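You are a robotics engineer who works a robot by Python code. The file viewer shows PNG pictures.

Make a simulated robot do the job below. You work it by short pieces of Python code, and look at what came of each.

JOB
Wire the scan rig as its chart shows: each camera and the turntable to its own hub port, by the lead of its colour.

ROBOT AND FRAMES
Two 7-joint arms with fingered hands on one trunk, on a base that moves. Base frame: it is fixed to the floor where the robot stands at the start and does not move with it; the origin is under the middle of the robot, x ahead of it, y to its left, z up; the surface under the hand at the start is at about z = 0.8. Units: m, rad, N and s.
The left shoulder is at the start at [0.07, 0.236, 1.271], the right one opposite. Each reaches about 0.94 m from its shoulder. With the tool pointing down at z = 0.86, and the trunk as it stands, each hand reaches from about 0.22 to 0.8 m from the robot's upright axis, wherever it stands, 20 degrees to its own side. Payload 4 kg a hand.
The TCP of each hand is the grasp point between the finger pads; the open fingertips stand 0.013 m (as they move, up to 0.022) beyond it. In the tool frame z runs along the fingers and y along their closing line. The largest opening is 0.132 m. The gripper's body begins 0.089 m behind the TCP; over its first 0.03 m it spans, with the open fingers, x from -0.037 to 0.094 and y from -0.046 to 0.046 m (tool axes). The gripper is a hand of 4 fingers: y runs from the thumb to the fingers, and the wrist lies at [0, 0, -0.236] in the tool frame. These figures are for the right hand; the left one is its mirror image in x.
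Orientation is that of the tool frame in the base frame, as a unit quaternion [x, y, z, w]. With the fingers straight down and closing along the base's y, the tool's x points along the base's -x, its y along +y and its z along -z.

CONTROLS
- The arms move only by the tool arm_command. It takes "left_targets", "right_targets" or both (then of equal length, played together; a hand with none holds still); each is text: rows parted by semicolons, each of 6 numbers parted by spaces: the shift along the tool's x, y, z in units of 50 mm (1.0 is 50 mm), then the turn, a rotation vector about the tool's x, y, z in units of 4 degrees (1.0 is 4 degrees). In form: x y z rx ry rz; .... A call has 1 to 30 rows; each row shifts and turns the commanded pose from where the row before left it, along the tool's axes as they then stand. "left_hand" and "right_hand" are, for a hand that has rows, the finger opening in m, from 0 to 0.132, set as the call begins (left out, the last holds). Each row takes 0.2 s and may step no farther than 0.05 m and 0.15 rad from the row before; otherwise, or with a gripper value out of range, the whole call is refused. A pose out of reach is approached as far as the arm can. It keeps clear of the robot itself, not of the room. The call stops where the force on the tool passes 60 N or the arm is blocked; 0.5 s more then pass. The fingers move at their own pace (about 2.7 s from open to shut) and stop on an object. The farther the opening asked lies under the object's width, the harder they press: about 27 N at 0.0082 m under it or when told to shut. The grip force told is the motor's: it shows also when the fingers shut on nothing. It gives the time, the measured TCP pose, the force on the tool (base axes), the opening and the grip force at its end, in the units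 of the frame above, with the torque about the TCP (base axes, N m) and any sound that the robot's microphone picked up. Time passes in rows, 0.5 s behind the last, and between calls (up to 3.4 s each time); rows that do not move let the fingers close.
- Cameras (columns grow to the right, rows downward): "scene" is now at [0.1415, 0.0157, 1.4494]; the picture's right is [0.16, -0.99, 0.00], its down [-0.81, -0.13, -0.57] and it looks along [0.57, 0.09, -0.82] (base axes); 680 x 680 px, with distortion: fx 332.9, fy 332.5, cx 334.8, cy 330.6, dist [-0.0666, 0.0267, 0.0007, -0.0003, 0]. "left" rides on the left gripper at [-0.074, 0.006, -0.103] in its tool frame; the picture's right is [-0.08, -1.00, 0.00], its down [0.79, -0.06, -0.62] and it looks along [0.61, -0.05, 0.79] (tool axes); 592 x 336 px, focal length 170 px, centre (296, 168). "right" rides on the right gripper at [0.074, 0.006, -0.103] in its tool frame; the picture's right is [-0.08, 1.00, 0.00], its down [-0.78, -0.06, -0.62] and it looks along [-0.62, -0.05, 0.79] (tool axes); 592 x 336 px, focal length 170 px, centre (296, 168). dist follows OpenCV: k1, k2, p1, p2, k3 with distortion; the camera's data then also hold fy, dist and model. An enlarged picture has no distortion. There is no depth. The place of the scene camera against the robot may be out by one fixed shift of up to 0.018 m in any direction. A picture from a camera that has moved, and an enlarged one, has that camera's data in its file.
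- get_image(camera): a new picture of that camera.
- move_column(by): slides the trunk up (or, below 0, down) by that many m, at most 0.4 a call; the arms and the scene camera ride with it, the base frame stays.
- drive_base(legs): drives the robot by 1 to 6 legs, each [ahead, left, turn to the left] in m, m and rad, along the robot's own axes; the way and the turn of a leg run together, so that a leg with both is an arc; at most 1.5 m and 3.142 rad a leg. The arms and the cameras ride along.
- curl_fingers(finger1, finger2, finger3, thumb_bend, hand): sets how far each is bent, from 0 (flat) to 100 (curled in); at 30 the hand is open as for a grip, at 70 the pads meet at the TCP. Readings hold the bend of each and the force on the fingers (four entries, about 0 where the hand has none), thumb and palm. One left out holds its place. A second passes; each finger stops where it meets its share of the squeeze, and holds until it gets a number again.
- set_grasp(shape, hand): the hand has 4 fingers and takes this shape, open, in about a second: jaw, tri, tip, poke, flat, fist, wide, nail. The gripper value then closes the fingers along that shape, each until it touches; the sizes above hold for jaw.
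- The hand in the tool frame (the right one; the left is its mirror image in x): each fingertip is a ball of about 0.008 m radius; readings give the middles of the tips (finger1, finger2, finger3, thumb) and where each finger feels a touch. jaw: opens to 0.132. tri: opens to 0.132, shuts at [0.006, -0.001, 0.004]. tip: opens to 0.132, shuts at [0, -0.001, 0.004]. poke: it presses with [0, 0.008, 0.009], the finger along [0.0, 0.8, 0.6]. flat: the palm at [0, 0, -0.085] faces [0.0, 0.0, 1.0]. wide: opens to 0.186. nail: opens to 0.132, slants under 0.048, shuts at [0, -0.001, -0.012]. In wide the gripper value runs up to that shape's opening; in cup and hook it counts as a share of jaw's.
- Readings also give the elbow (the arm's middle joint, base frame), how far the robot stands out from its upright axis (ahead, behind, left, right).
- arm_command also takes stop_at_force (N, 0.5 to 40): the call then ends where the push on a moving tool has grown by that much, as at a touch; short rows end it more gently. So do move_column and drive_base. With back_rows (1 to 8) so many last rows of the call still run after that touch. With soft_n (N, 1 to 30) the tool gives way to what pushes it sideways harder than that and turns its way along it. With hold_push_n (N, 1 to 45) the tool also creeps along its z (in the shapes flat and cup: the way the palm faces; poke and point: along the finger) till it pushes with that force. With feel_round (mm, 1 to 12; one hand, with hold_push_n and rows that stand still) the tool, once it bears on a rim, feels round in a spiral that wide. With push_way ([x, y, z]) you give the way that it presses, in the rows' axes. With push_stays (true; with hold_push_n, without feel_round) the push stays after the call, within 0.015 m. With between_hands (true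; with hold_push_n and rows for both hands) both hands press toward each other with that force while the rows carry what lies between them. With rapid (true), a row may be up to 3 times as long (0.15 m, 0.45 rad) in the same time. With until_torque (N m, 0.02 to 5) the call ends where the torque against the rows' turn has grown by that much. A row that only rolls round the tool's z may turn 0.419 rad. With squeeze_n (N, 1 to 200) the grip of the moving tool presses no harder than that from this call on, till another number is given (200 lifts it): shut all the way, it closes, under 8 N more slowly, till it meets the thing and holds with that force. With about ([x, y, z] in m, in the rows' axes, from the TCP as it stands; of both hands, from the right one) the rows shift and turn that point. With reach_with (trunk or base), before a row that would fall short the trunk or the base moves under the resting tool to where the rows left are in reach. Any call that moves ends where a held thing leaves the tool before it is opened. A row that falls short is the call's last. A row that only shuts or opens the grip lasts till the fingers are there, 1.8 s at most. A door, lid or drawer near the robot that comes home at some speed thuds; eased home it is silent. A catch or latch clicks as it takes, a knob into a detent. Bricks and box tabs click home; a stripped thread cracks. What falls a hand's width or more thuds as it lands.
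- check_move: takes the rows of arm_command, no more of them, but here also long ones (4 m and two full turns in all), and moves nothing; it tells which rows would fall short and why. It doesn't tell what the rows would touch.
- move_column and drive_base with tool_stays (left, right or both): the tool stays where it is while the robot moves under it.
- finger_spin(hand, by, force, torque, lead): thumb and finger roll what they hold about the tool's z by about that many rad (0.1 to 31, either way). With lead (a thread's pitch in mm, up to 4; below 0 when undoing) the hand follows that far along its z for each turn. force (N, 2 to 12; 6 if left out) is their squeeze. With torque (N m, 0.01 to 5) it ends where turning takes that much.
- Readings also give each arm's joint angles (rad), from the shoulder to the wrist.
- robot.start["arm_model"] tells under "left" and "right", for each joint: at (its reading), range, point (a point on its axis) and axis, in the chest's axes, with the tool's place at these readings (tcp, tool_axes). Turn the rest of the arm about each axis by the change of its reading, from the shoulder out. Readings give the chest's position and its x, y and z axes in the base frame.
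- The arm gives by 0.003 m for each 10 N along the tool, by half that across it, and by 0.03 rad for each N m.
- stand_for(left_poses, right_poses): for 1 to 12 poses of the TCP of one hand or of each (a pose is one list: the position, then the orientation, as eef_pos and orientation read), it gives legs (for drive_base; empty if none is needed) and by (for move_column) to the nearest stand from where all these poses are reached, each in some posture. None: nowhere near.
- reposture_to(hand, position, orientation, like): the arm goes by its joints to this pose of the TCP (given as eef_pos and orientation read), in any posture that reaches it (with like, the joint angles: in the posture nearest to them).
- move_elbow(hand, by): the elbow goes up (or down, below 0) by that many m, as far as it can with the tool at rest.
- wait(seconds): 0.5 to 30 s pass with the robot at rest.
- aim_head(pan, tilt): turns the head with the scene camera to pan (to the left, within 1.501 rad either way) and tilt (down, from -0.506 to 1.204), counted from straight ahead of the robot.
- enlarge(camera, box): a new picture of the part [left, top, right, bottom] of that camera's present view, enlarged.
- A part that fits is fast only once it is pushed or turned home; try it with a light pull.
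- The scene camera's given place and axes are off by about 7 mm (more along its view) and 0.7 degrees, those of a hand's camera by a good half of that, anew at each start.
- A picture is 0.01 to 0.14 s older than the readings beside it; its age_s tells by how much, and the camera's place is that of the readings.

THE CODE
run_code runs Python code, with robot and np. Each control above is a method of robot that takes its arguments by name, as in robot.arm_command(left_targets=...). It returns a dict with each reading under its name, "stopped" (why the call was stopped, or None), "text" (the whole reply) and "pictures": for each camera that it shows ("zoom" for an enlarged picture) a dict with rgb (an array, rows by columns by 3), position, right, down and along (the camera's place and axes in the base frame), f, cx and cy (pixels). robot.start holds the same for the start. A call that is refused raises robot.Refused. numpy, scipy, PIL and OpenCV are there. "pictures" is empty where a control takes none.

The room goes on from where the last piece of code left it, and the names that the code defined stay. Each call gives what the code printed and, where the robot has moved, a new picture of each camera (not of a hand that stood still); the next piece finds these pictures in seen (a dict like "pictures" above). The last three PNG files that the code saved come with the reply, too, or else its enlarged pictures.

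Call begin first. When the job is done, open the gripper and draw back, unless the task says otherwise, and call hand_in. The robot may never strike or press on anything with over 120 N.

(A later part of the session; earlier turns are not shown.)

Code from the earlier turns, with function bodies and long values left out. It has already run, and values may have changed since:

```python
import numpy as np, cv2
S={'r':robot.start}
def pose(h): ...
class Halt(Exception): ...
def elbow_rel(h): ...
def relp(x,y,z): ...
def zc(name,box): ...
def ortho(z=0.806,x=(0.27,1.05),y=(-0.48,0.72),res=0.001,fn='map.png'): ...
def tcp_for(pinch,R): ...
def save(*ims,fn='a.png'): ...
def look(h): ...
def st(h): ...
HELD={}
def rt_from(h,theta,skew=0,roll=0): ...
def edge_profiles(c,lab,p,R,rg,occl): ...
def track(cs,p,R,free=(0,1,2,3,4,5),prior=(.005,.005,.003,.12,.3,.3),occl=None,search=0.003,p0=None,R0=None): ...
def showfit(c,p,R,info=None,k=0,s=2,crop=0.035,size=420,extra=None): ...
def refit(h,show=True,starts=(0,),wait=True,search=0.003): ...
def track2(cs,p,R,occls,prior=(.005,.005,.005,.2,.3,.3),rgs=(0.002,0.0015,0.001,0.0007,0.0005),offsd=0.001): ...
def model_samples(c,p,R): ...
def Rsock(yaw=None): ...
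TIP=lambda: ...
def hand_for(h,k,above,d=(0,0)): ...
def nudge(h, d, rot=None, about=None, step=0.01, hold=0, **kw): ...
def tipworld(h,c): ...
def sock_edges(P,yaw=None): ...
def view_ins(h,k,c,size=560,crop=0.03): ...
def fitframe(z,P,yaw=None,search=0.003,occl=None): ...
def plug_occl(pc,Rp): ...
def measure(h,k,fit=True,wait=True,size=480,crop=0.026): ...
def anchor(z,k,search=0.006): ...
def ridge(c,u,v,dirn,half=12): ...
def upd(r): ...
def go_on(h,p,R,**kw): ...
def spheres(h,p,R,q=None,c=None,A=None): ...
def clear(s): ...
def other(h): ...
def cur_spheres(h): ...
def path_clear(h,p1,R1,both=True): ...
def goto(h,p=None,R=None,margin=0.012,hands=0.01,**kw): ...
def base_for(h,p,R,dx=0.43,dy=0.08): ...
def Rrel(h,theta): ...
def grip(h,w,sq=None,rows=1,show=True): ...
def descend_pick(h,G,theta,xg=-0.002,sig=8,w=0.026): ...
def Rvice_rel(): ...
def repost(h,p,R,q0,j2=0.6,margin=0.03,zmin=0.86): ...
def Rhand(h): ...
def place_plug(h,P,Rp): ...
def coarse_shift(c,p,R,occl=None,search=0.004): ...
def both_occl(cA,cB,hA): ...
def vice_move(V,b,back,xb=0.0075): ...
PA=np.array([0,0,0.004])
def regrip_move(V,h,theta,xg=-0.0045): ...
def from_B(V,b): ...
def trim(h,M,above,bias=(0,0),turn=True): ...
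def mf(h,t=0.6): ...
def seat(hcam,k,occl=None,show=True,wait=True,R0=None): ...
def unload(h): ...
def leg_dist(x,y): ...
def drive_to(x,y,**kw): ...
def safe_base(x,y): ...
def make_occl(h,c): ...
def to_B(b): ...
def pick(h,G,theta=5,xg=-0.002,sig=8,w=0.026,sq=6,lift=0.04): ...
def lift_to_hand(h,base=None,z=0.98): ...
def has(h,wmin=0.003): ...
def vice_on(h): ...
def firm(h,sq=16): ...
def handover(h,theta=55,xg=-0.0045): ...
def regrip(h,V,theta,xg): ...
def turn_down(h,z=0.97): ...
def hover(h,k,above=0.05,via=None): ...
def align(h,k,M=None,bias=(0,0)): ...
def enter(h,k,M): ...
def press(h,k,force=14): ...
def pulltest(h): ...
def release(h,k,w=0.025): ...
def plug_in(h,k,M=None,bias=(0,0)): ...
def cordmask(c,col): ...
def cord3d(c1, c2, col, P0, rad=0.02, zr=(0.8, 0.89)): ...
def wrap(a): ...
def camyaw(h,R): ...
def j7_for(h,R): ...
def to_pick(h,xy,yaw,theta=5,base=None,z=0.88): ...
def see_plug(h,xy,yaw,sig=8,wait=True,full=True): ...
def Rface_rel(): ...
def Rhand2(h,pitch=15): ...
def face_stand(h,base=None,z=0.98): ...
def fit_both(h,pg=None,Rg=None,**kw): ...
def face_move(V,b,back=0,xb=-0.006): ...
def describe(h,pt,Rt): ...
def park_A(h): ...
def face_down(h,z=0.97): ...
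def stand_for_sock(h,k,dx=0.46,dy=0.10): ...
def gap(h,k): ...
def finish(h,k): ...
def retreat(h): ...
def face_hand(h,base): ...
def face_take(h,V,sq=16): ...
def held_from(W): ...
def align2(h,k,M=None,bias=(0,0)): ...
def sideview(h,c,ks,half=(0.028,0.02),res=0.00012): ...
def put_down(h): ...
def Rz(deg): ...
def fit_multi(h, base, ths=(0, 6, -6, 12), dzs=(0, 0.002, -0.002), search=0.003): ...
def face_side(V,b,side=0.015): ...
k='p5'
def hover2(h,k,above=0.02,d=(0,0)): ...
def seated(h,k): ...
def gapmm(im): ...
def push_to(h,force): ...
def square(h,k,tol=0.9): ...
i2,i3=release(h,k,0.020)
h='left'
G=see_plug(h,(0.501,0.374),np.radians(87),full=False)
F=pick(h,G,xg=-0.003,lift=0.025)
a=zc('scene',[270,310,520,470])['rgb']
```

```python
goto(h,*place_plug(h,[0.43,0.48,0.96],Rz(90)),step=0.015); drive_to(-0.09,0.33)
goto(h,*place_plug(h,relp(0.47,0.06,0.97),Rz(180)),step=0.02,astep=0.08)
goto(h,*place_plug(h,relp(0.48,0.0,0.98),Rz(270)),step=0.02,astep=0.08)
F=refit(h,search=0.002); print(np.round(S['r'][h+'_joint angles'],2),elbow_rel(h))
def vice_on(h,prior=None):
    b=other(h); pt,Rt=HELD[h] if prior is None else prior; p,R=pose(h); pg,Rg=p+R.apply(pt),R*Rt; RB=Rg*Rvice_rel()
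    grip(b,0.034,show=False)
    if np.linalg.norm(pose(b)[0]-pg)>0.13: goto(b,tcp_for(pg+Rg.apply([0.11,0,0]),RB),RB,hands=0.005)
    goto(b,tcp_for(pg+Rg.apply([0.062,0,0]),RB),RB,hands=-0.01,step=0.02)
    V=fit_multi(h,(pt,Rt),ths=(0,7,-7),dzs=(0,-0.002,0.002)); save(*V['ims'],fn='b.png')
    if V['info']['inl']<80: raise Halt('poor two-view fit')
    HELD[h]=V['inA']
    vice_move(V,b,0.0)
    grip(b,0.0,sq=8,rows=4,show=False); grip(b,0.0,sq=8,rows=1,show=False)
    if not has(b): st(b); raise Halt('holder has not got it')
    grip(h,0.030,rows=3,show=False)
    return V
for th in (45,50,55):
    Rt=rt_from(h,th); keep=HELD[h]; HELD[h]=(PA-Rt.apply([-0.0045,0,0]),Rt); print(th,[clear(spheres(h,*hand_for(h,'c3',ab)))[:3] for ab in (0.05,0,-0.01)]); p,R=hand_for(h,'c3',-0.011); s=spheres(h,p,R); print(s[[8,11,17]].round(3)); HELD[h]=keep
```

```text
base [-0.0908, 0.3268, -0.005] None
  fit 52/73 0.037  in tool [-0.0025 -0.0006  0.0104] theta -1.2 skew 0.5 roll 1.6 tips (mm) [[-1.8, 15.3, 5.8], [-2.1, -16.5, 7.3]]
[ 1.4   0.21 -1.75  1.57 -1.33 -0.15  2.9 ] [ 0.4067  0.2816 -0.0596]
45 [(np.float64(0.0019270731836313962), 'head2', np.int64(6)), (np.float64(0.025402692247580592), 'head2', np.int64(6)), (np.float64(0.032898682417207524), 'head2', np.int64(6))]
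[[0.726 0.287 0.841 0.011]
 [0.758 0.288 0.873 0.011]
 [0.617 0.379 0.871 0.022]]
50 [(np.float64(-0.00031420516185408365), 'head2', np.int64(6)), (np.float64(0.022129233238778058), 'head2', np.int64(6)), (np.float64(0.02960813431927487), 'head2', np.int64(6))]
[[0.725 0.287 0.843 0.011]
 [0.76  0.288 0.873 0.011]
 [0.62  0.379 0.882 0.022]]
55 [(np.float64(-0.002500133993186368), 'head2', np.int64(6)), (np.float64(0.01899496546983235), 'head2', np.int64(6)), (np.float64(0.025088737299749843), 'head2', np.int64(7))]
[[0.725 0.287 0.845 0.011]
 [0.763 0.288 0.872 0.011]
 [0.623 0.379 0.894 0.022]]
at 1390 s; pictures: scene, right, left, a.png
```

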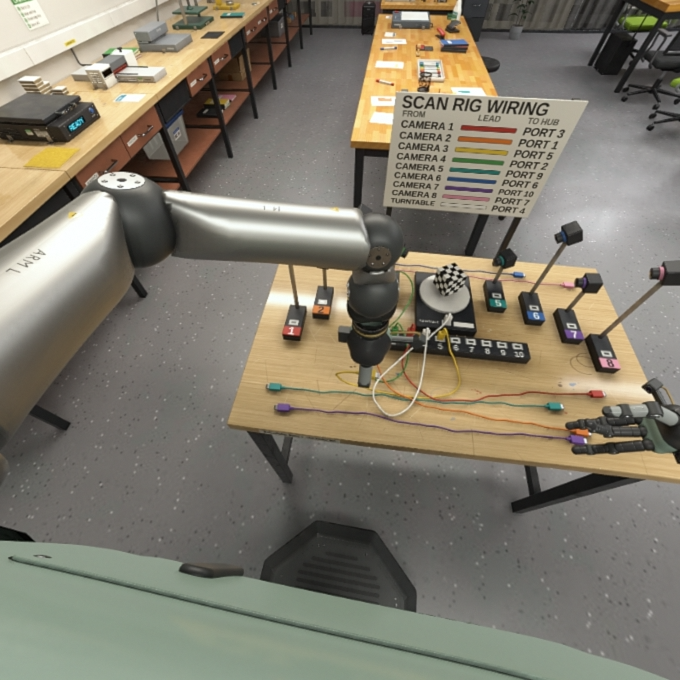

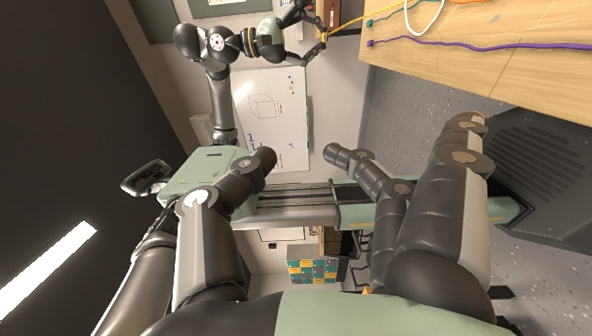

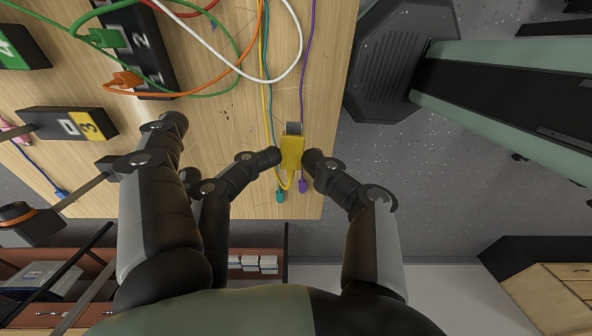

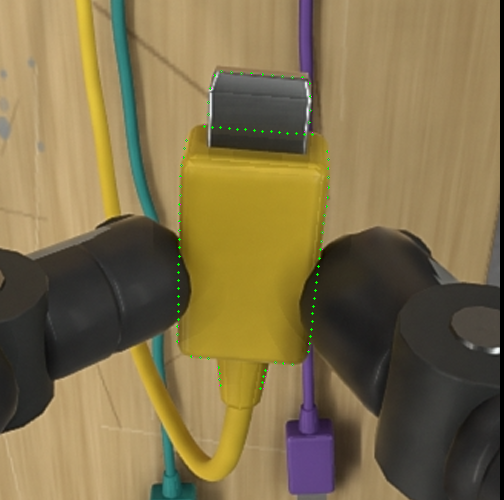

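```python
V=handover(h,theta=50)
```

```text
117 0 -0.002 [64, 65] [ 0.9  1.4 -1.6]  in tool [-0.0027 -0.0007  0.0105] theta 1.6 skew 0.5 roll 2.4 tips (mm) [[-2.2, 15.3, 6.1], [-2.6, -16.5, 7.1]]
    106 0 0.002 [63, 64] [ 0.9  2.3 -3. ]  in tool [-0.0015 -0.0008  0.0119] theta 1.5 skew 0.2 roll 2.4 tips (mm) [[-1.1, 15.3, 7.5], [-1.4, -16.5, 8.5]]
    104 0 0 [63, 64] [ 0.9  2.3 -2.9]  in tool [-0.0016 -0.0008  0.0118] theta 1.5 skew 0.2 roll 2.4 tips (mm) [[-1.2, 15.3, 7.4], [-1.5, -16.5, 8.4]]
    91 7 0 [65, 59] [-1.9  1.5 -1.4]  in tool [-0.0027 -0.0007  0.0105] theta 1.4 skew 0.5 roll 2.1 tips (mm) [[-2.2, 15.3, 6.0], [-2.6, -16.5, 7.2]]
  shift [-0.8  1.6 -6.5]
  fit 77/78 0.022  in tool [-0.0046 -0.0005  0.006 ] theta 49.8 skew -0.9 roll 0.8 tips (mm) [[-3.8, 13.8, -3.8], [-5.1, -16.5, -2.0]]
  two views 130 [78, 61] 0.048 offset [-2.9  0.2 -2.3]  in tool [-0.0045 -0.0005  0.0061] theta 48.8 skew -0.9 roll 0.8 tips (mm) [[-3.9, 13.8, -3.6], [-5.1, -16.5, -1.7]]
  two views 124 [78, 59] 0.035 offset [-1.4  2.  -2.4]  in tool [-0.0046 -0.0002  0.0056] theta 49.4 skew -2.5 roll 1.9 tips (mm) [[-3.9, 13.5, -3.8], [-4.5, -16.3, -1.9]]
  idle [5.0, 67.0, 1.0, 65.0] [0.0, 14.0, 0.0, 0.0, 14.1, 0.0]
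at 1425 s; pictures: scene, left, b.png, a.png
```

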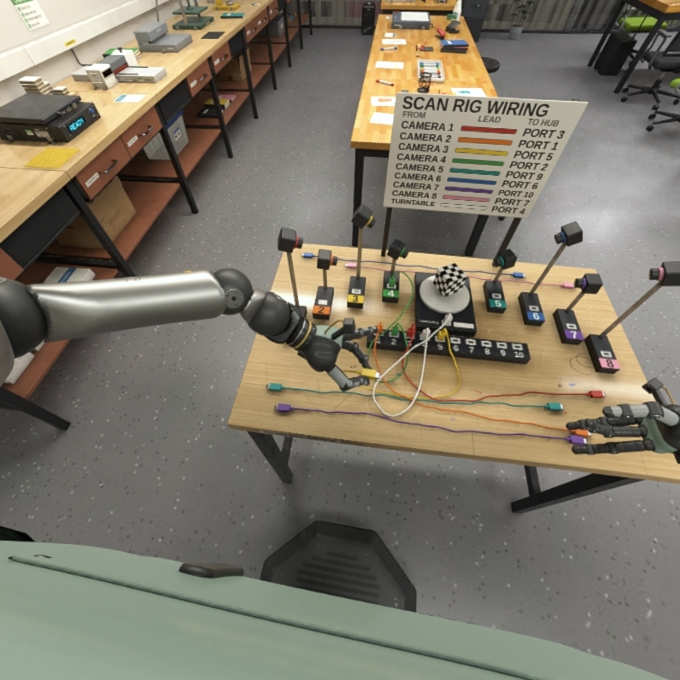

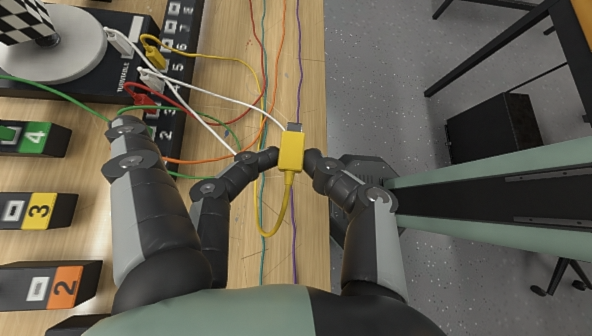

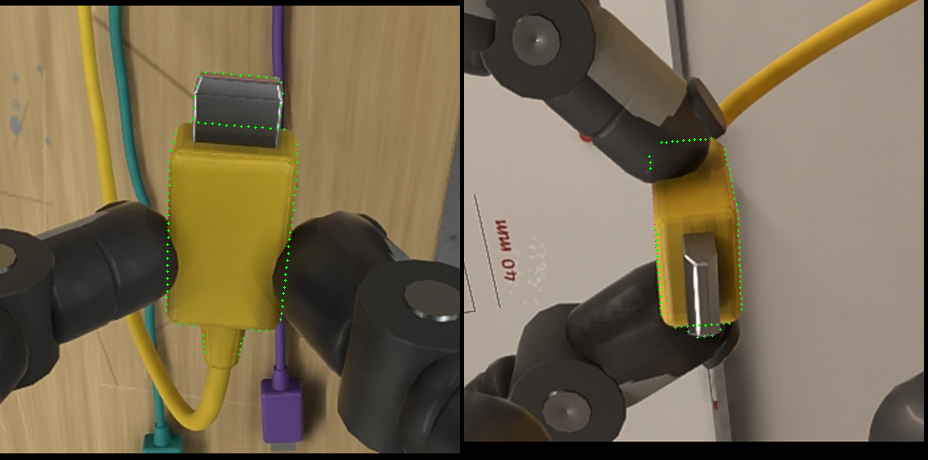

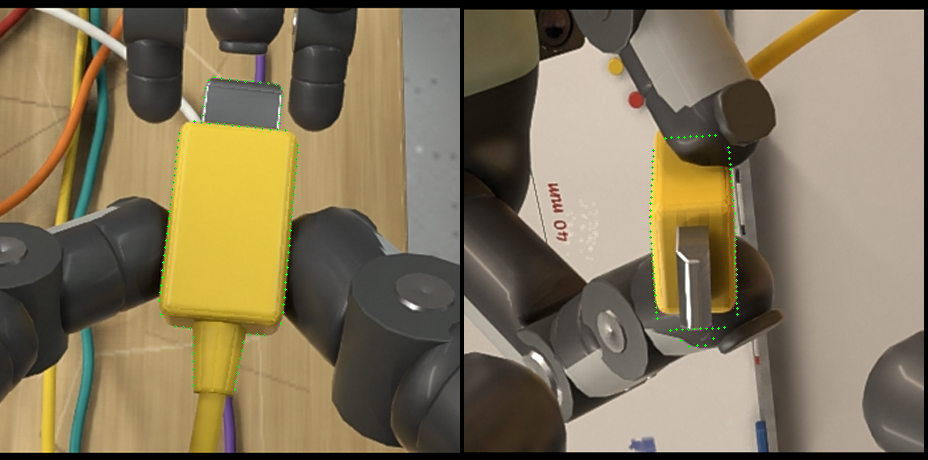

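```python
k='c3'; turn_down(h); print(stand_for_sock(h,k),np.round(S['r'][h+'_joint angles'],2),elbow_rel(h))
bx,by=stand_for_sock(h,k); drive_to(bx,by)
goto(h,*hand_for(h,k,0.07,d=(-0.12,0)),step=0.02); goto(h,*hand_for(h,k,0.035,d=(-0.05,0)),step=0.015,margin=0.008)
print(np.round(S['r'][h+'_joint angles'],2),elbow_rel(h),clear(cur_spheres(h)))
c=look(h); save(cv2.resize(c['rgb'],None,fx=2,fy=2)[::-1,::-1])
```

```text
(np.float64(0.06), np.float64(0.26)) [ 1.5   0.4  -2.24  1.97 -0.78 -1.02  1.4 ] [ 0.3965  0.3525 -0.0408]
base [0.0608, 0.2624, 0.005] None
[ 1.32  0.44 -2.17  1.52 -0.36 -0.76  0.86] [ 0.3756  0.3606 -0.0976] (np.float64(0.03843918776370787), 'head2', np.int64(6))
at 1437 s; pictures: scene, right, left, a.png
```

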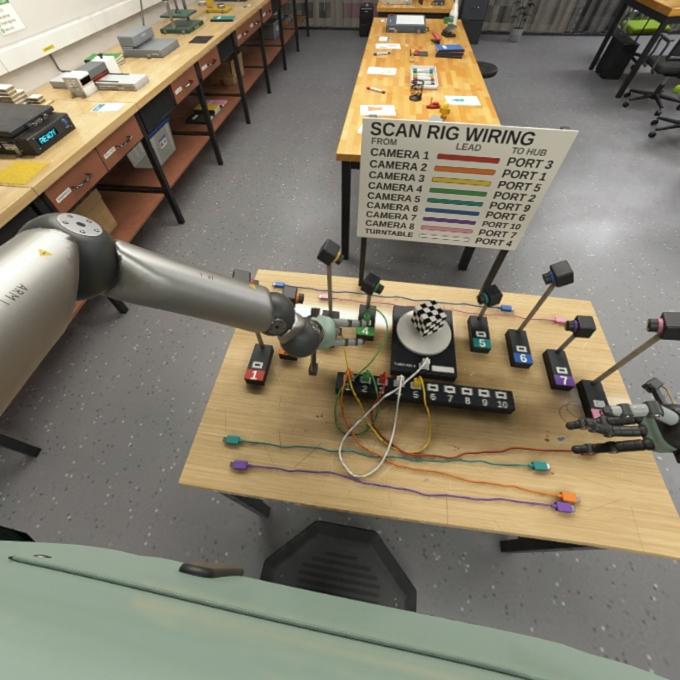

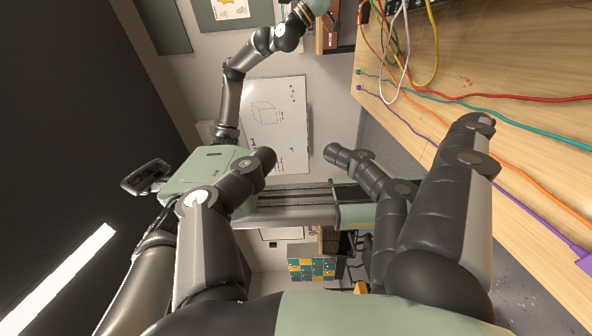

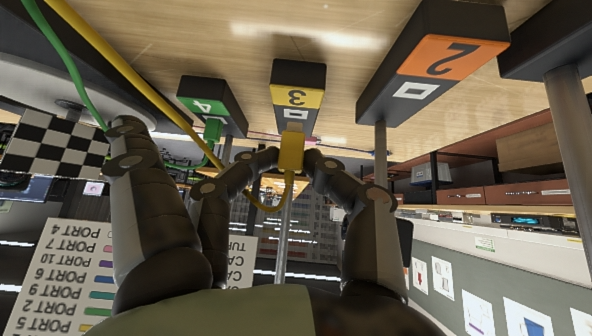

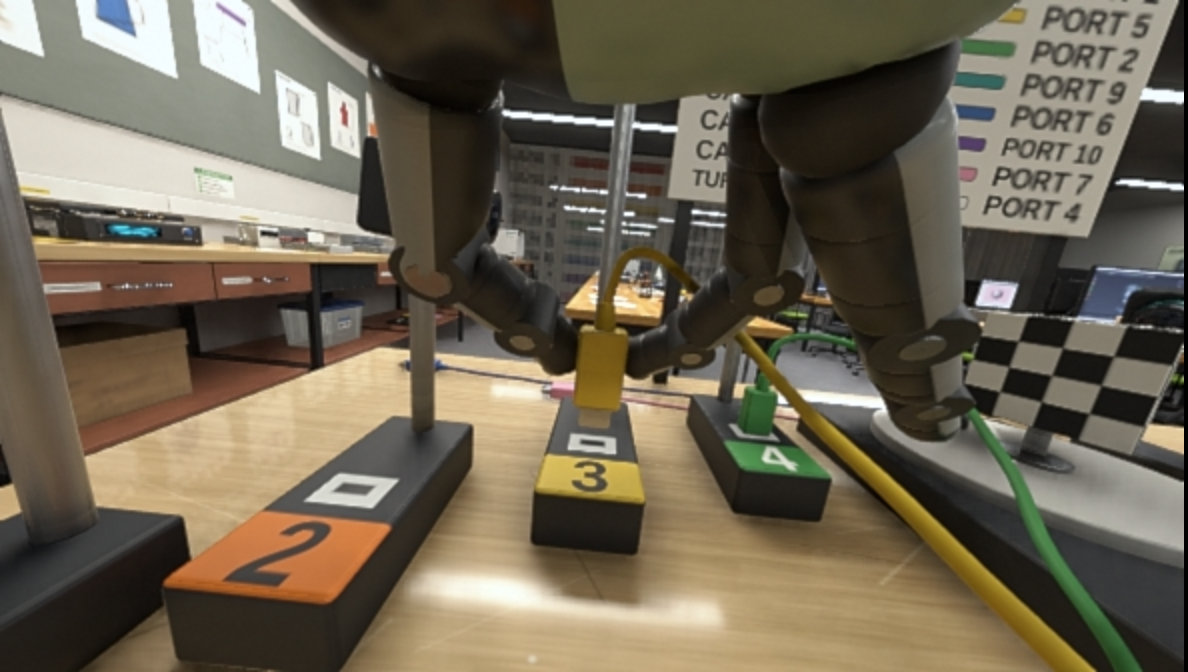

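```python
goto(h,*hand_for(h,k,0.018,d=(-0.02,0)),step=0.01,margin=0.006); goto(h,*hand_for(h,k,0.014),step=0.008,margin=0.006); print(mf(h,0.5))
plug_in(h,k)
```

```text
[-0.16  0.23  0.09]
  fit 74/78 0.029  in tool [-0.0047 -0.0002  0.0057] theta 48.6 skew -3.1 roll 2.1 tips (mm) [[-4.3, 13.5, -3.8], [-4.5, -16.3, -1.9]]
  tip-slot mm [-1.2  1.5 13.9] turn needed [-0.7 -0.8  0.2] | frame {'n': [18, 0, 18, 18], 'med': 0.033} [ 0.7 -0.3 -0.1] F [-0.33, 0.31, -0.02]
  fit 77/78 0.027  in tool [-0.0049 -0.0002  0.0055] theta 50.2 skew -3.0 roll 2.4 tips (mm) [[-4.1, 13.5, -4.0], [-4.5, -16.2, -2.4]]
  tip-slot mm [ 0.1 -0.1  2.3] turn needed [ 0.1  1.3 -0.2] | frame {'n': [18, 4, 18, 18], 'med': 0.016} [-0.3 -0.2 -0.5] F [0.12, 0.06, 0.14]
  tip-slot mm [ 0.7 -0.3 -2.3] turn needed [ 0.   1.3 -0.3] | frame {'n': [18, 1, 18, 18], 'med': 0.008} [ 0.7 -0.2 -1. ] F [-0.05, 0.61, 0.79]
  tip-slot mm [  1.8  -0.1 -10.2] turn needed [ 0.3  1.7 -0.4] | frame {'n': [18, 2, 18, 8], 'med': 0.017} [ 0.  -1.2 -0.3] F [-0.93, 0.97, 12.2]
  pull [-0.7  -0.21 -1.84]
  tip-slot mm [  1.3   0.1 -10.1] turn needed [ 0.1  1.6 -0.8] | frame {'n': [18, 2, 18, 6], 'med': 0.018} [ 1.9  0.3 -0.3] F [0.02, 0.92, 9.94]
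at 1471 s; pictures: scene, left, a.png
```

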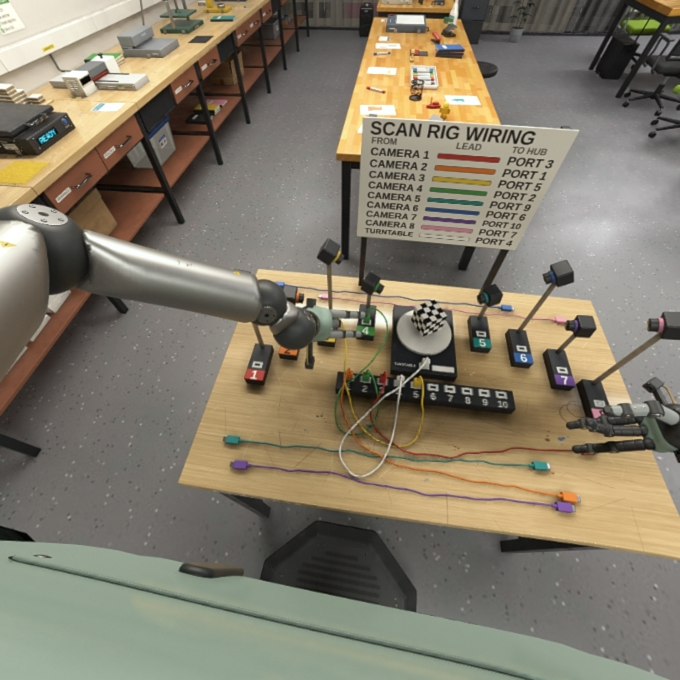

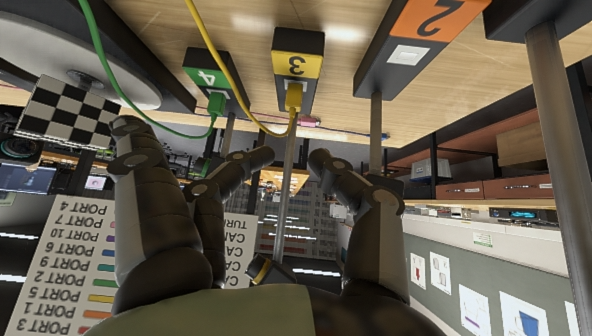

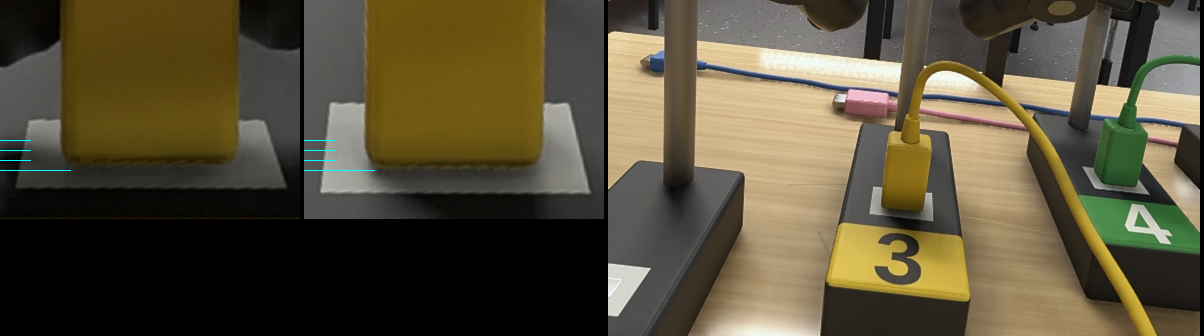

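```python
p,R=pose(h); goto(h,[0.64,0.39,0.96],R,step=0.02,margin=0.004); goto(h,[0.56,0.39,1.02],R); drive_to(-0.10,0.33)
to_pick(h,(0.357,0.52),np.radians(95)); G=see_plug(h,(0.357,0.52),np.radians(95),full=False); save(G['im'])
```

```text
base [-0.0975, 0.3301, -0.002] None
base [-0.1328, 0.3612, 0.003] None
  q [ 1.46  0.37 -2.19  1.55 -0.98 -0.12 -0.3 ] elbow [ 0.3941  0.3382 -0.0552]
  plug [0.3574 0.5166 0.8052] yaw 96.3 fit 79/100 0.029
at 1482 s; pictures: scene, right, left, a.png
```

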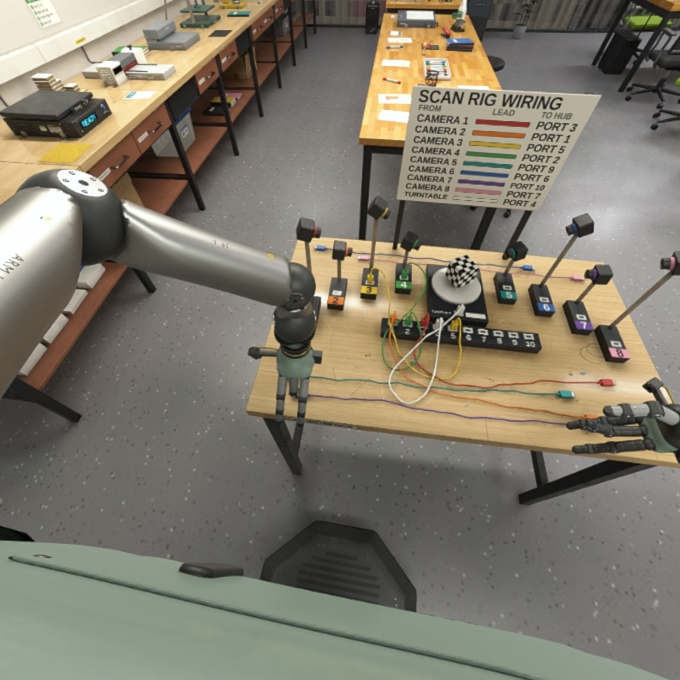

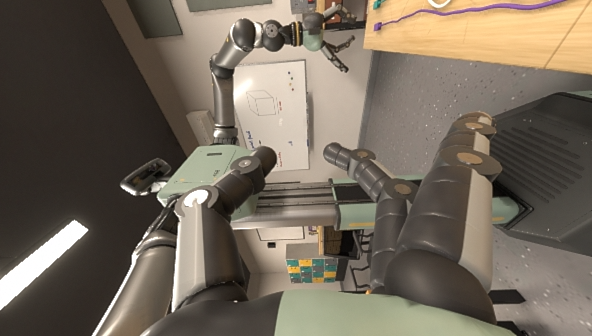

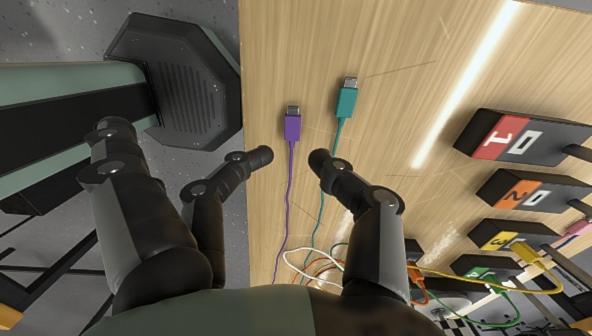

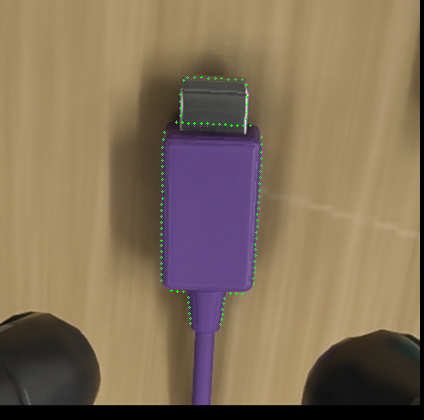

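```python
F=pick(h,G,xg=-0.002,lift=0.012)
nudge(h,[-0.008,0.07,0],step=0.008); put_down(h); goto(h,[0.40,0.52,1.0])
drive_to(-0.10,0.0); goto(h,relp(0.46,0.34,1.03)); o=ortho(x=(0.28,0.85),y=(-0.45,0.66))
```

```text
plug [0.3585 0.5184 0.8052] yaw 96.3 fit 70/101 0.126
  touch True [-0.26 -0.32  0.46] None
  plug [0.3584 0.5192 0.8052] yaw 96.2 fit 75/99 0.07
  in tool [-0.0009 -0.0009  0.0096] theta 5.2 skew 0.0 roll 0.0 tips (mm) [[-1.2, 20.9, 3.5], [-1.3, -22.5, 4.3]]
  grip left t 1490.0 w 0.0133 g 6.1 tips [-0.0001, 0.0137, 0.005] [-0.0003, -0.017, 0.0038] ff [0.0, 5.8, 0.0, 0.1, 6.3, 0.1] F [0.0, 0.3, -0.1]
  fit 54/72 0.029  in tool [-0.0006 -0.0007  0.0103] theta 2.2 skew -0.1 roll 0.2 tips (mm) [[-0.7, 14.4, 5.3], [-0.5, -16.3, 6.5]]
base [-0.0983, 0.0023, -0.003] None
at 1506 s; pictures: scene, right, left, a.png, map.png
```

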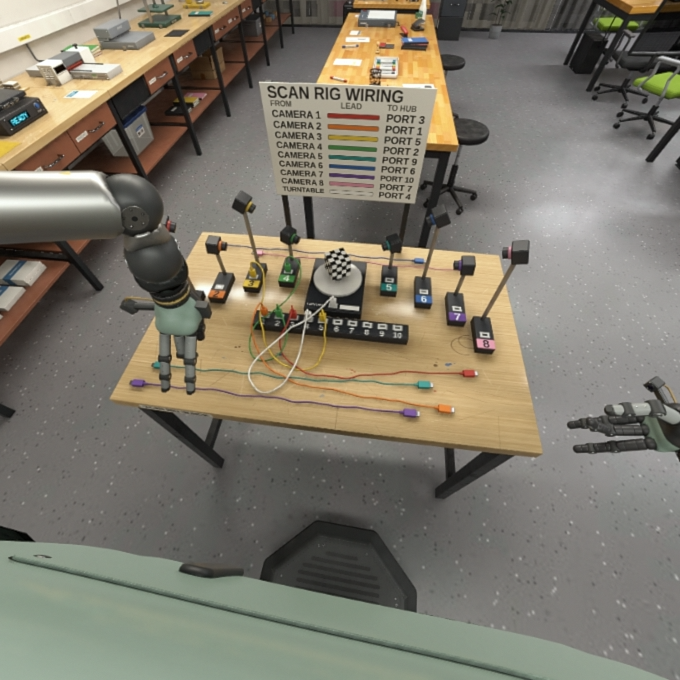

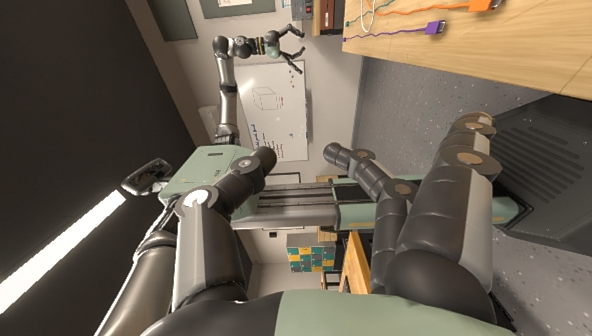

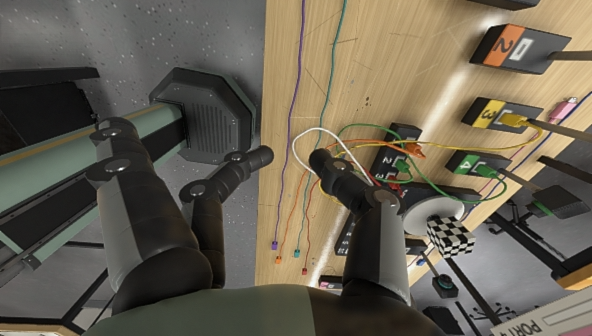

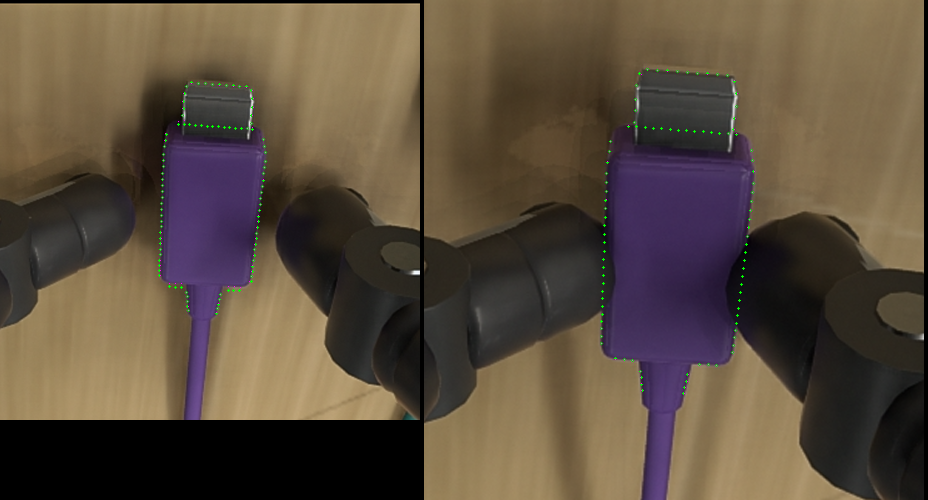

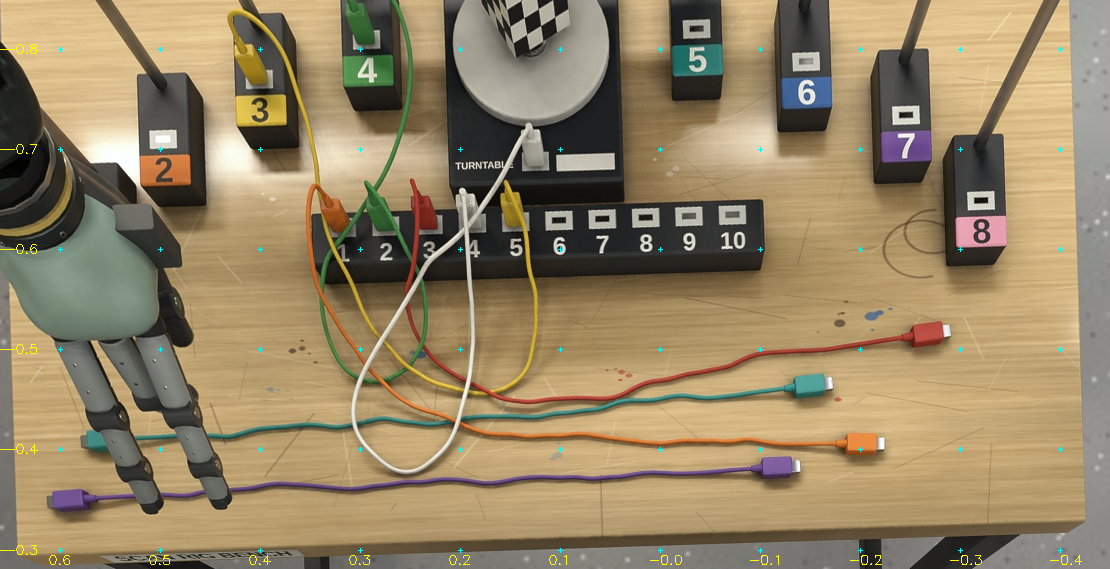

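```python
h='left'; to_pick(h,(0.406,-0.202),np.radians(-89)); G=see_plug(h,(0.406,-0.2),np.radians(-89),full=False); F=pick(h,G,xg=-0.003); HP=held_from(F)
```

```text
base [-0.0799, -0.3198, 0.006] None
  q [ 1.29  0.49 -1.92  1.57 -1.   -0.2   2.63] elbow [ 0.3707  0.3747 -0.0986]
  plug [ 0.4061 -0.1996  0.8052] yaw -91.0 fit 77/101 0.026
  plug [ 0.4057 -0.1999  0.8052] yaw -91.0 fit 76/101 0.053
  touch True [0.24 0.28 0.15] None
  plug [ 0.4053 -0.1999  0.8052] yaw -90.9 fit 75/99 0.048
  in tool [-0.0026 -0.0004  0.0101] theta 5.1 skew -0.1 roll 0.2 tips (mm) [[-3.1, 21.6, 5.0], [-2.9, -22.6, 7.0]]
  grip left t 1523.1 w 0.0137 g 5.4 tips [-0.0001, 0.0135, 0.0042] [0.0006, -0.017, 0.0037] ff [0.1, 5.6, 0.0, 0.0, 5.7, 0.1] F [0.4, 0.8, -0.5]
  fit 52/74 0.021  in tool [-0.0023 -0.0009  0.0109] theta 2.2 skew -0.0 roll 0.9 tips (mm) [[-2.5, 14.2, 6.9], [-3.2, -16.3, 6.9]]
at 1525 s; pictures: scene, right, left, a.png
```

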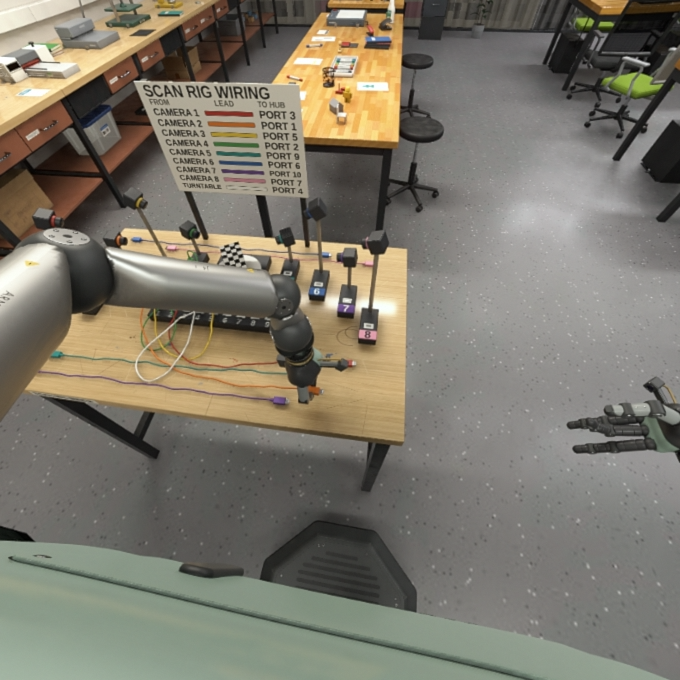

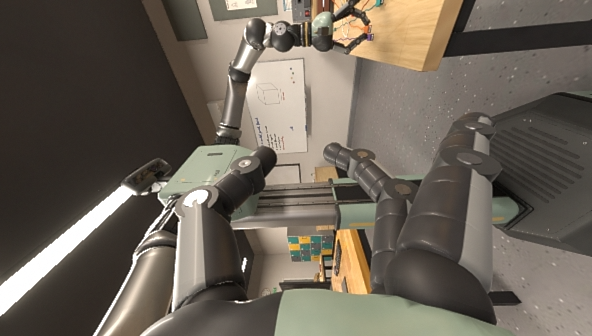

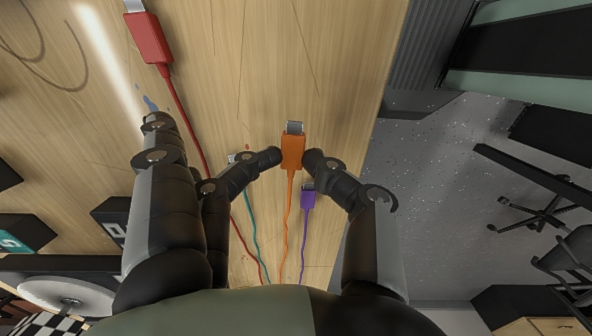

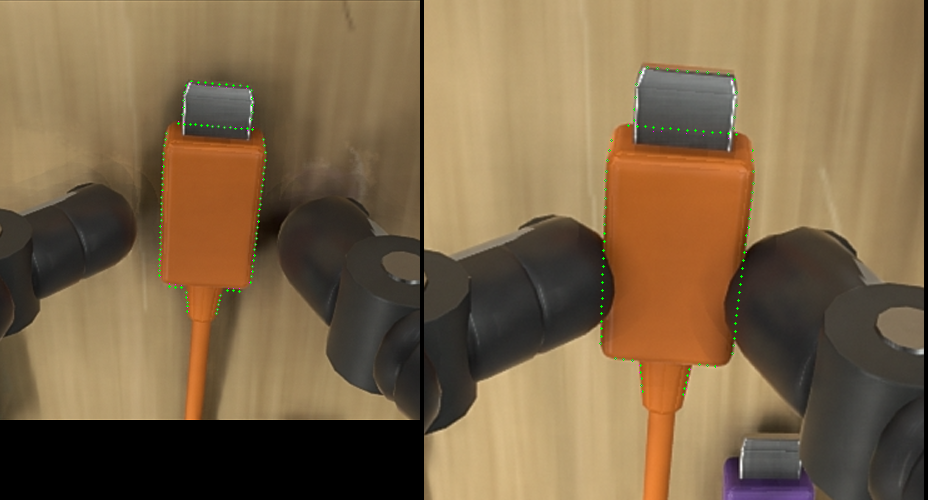

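```python
goto(h,*place_plug(h,[0.40,-0.16,0.90],Rz(-90)),step=0.012); drive_to(-0.10,-0.20); goto(h,*place_plug(h,[0.38,-0.07,0.98],Rz(-90)),step=0.015); drive_to(-0.10,-0.07,tool_stays='left')
goto(h,*place_plug(h,relp(0.48,0,0.98),Rz(-90)),step=0.015)
def try_theta(h,k,ths=(45,50,55,60)):
    keep=HELD.get(h)
    for th in ths:
        Rt=rt_from(h,th); HELD[h]=(PA-Rt.apply([-0.0045,0,0]),Rt); print(th,[(round(float(a[0]),3),a[1],int(a[2])) for a in [clear(spheres(h,*hand_for(h,k,ab))) for ab in (0.05,0.02,-0.01)]]); p,R=hand_for(h,k,-0.011); s=spheres(h,p,R); print('    ',s[[8,11,6,17]].round(3).tolist(),stand_for_sock(h,k))
    HELD[h]=keep
try_theta(h,'c2'); try_theta(h,'c1'); print(np.round(S['r'][h+'_joint angles'],2),elbow_rel(h))
```

```text
base [-0.0983, -0.2015, 0.002] None
base [-0.1046, -0.0699, -0.004] None
45 [(-0.004, 'post1', 6), (-0.004, 'post1', 6), (-0.004, 'post1', 6)]
     [[0.668, 0.38, 0.841, 0.011], [0.7, 0.381, 0.873, 0.011], [0.657, 0.539, 0.878, 0.014], [0.559, 0.472, 0.871, 0.022]] (np.float64(-0.01), np.float64(0.34))
50 [(-0.006, 'post1', 6), (-0.005, 'post1', 6), (-0.006, 'post1', 6)]
     [[0.667, 0.38, 0.843, 0.011], [0.702, 0.381, 0.873, 0.011], [0.66, 0.539, 0.881, 0.014], [0.562, 0.472, 0.882, 0.022]] (np.float64(0.01), np.float64(0.34))
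55 [(-0.007, 'post1', 6), (-0.006, 'post1', 6), (-0.007, 'post1', 6)]
     [[0.667, 0.38, 0.845, 0.011], [0.704, 0.381, 0.872, 0.011], [0.663, 0.539, 0.883, 0.014], [0.565, 0.472, 0.894, 0.022]] (np.float64(0.02), np.float64(0.34))
60 [(-0.007, 'post1', 6), (-0.007, 'post1', 6), (-0.007, 'post1', 6)]
     [[0.667, 0.38, 0.848, 0.011], [0.707, 0.381, 0.871, 0.011], [0.667, 0.539, 0.885, 0.014], [0.57, 0.472, 0.904, 0.022]] (np.float64(0.04), np.float64(0.34))
45 [(0.048, 'post1', 1), (0.048, 'post1', 1), (0.048, 'post1', 1)]
     [[0.581, 0.448, 0.84, 0.011], [0.613, 0.449, 0.873, 0.011], [0.57, 0.606, 0.878, 0.014], [0.472, 0.539, 0.871, 0.022]] (np.float64(-0.1), np.float64(0.41))
50 [(0.048, 'post1', 1), (0.048, 'post1', 1), (0.048, 'post1', 1)]
     [[0.58, 0.448, 0.843, 0.011], [0.615, 0.449, 0.872, 0.011], [0.573, 0.606, 0.881, 0.014], [0.475, 0.539, 0.882, 0.022]] (np.float64(-0.08), np.float64(0.41))
55 [(0.048, 'post1', 1), (0.048, 'post1', 1), (0.048, 'post1', 1)]
     [[0.58, 0.448, 0.845, 0.011], [0.617, 0.449, 0.871, 0.011], [0.576, 0.607, 0.883, 0.014], [0.478, 0.539, 0.893, 0.022]] (np.float64(-0.06), np.float64(0.41))
60 [(0.048, 'post1', 1), (0.048, 'post1', 1), (0.048, 'post1', 1)]
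     [[0.58, 0.448, 0.847, 0.011], [0.62, 0.449, 0.87, 0.011], [0.58, 0.607, 0.885, 0.014], [0.483, 0.54, 0.904, 0.022]] (np.float64(-0.05), np.float64(0.41))
[ 1.43  0.23 -1.79  1.63 -1.28 -0.17  2.96] [ 0.4057  0.2873 -0.0561]
at 1536 s; pictures: scene, right, left
```

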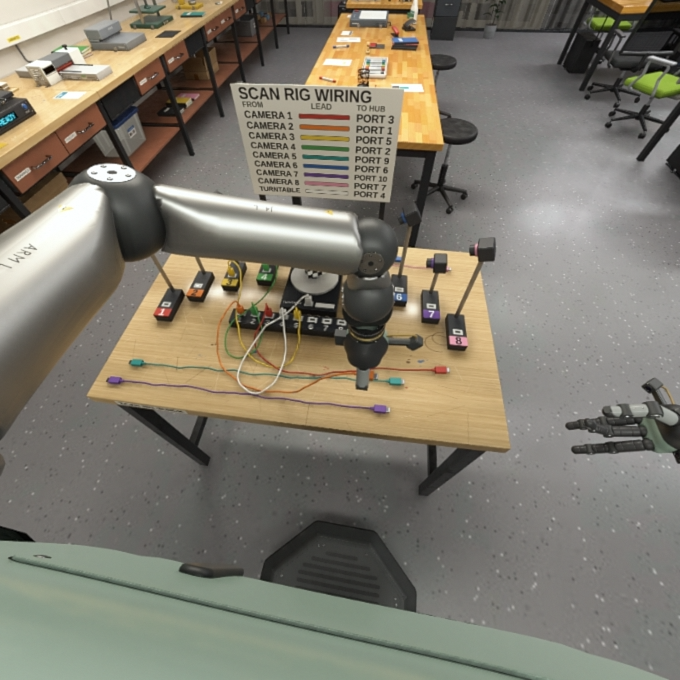

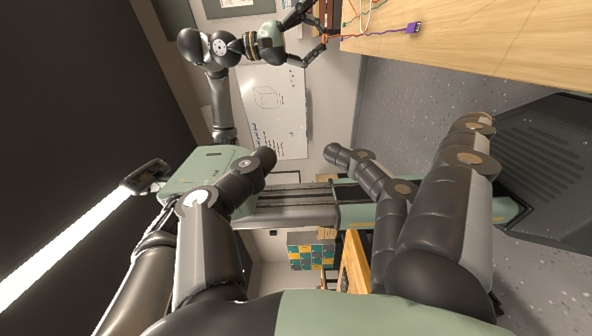

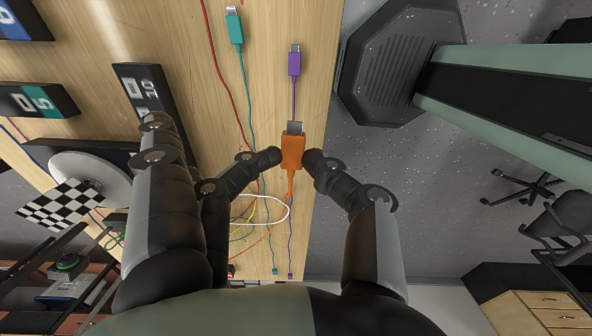

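```python
V=handover(h,theta=45)
```

```text
105 0 0 [64, 54] [ 0.3  0.9 -2.3]  in tool [-0.0029 -0.0009  0.0105] theta 1.9 skew 0.1 roll 1.7 tips (mm) [[-3.0, 14.2, 6.6], [-3.8, -16.3, 6.2]]
    105 0 -0.002 [63, 55] [ 0.3  0.9 -2.2]  in tool [-0.0029 -0.0009  0.0104] theta 1.9 skew 0.1 roll 1.7 tips (mm) [[-3.0, 14.2, 6.6], [-3.8, -16.3, 6.2]]
    105 7 -0.002 [66, 53] [-0.8  0.6 -2.9]  in tool [-0.0027 -0.0009  0.0108] theta 3.1 skew 0.0 roll 1.9 tips (mm) [[-2.9, 14.2, 7.0], [-3.7, -16.3, 6.4]]
    96 -7 -0.002 [58, 54] [ 0.1  1.5 -2.5]  in tool [-0.0026 -0.0009  0.0108] theta 1.6 skew 0.2 roll 2.1 tips (mm) [[-2.7, 14.2, 7.0], [-3.5, -16.3, 6.4]]
  shift [-0.7  1.3 -6.4]
  fit 76/83 0.019  in tool [-0.0039 -0.0003  0.0052] theta 44.7 skew 0.9 roll 0.2 tips (mm) [[-2.6, 14.4, -1.7], [-4.3, -16.5, -0.8]]
  two views 126 [83, 52] 0.038 offset [-1.9  1.7 -0.6]  in tool [-0.0039 -0.0004  0.0052] theta 44.3 skew 0.8 roll 1.4 tips (mm) [[-2.6, 14.4, -1.3], [-4.3, -16.5, -1.1]]
  two views 132 [82, 52] 0.04 offset [-2.4  2.8 -0.6]  in tool [-0.0039 -0.0003  0.005 ] theta 44.1 skew -0.1 roll 2.3 tips (mm) [[-2.6, 14.4, -1.3], [-4.9, -15.9, -2.0]]
  idle [12.0, 67.0, 1.0, 65.0] [0.1, 14.1, 0.1, 0.0, 14.2, 0.0]
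at 1570 s; pictures: scene, right, left, b.png, a.png
```

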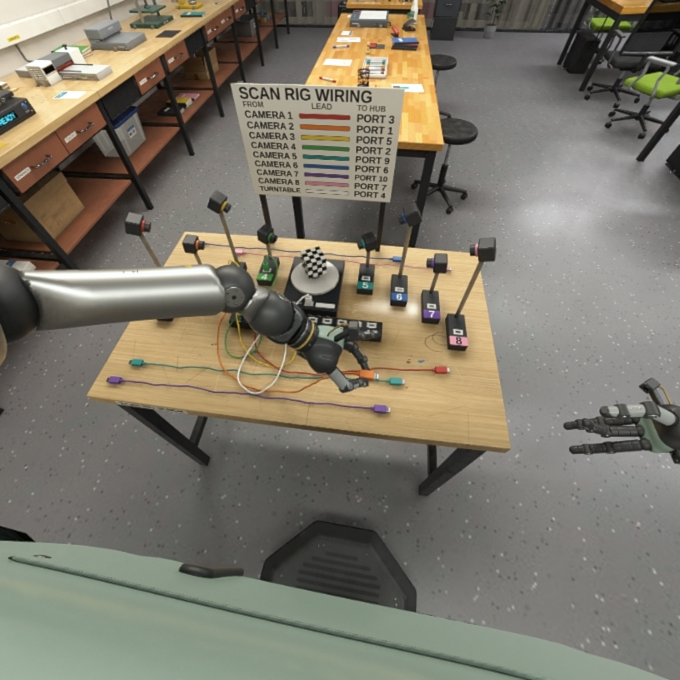

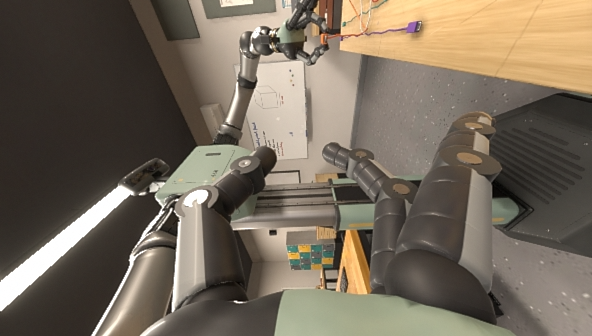

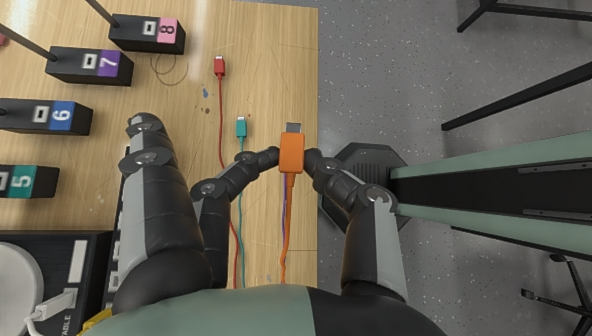

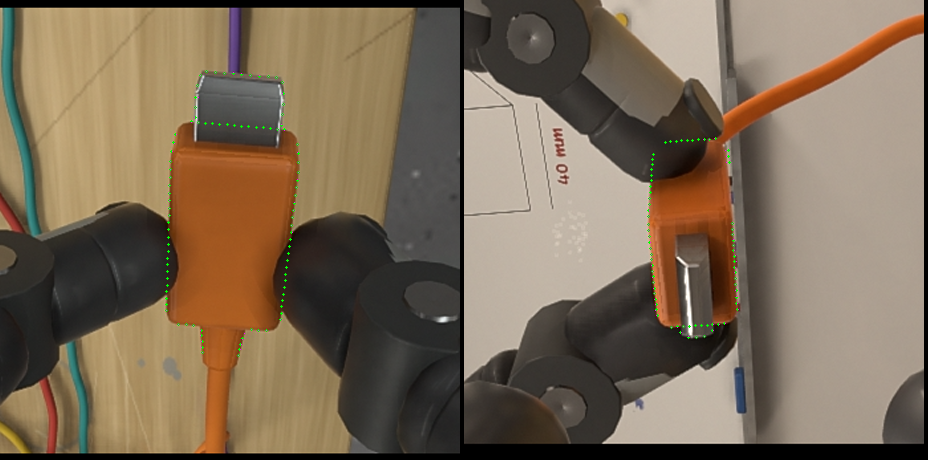

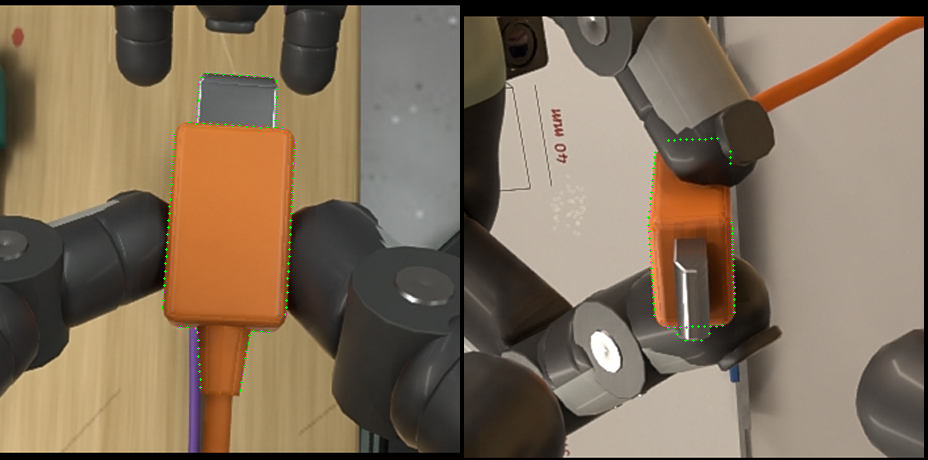

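```python
drive_to(-0.15,-0.02); turn_down(h); drive_to(-0.18,0.25); drive_to(-0.17,0.58); print(mf(h,0.5),pose(h)[0])
a=zc('scene',[330,250,600,450])['rgb']; save(a)
```

```text
base [-0.1485, -0.0166, -0.002] None
base [-0.1791, 0.2454, 0.004] None
base [-0.1659, 0.5788, 0.004] None
[-0.16 -0.18 -0.44] [0.3575 0.6856 0.9668]
at 1584 s; pictures: scene, right, left, a.png
```

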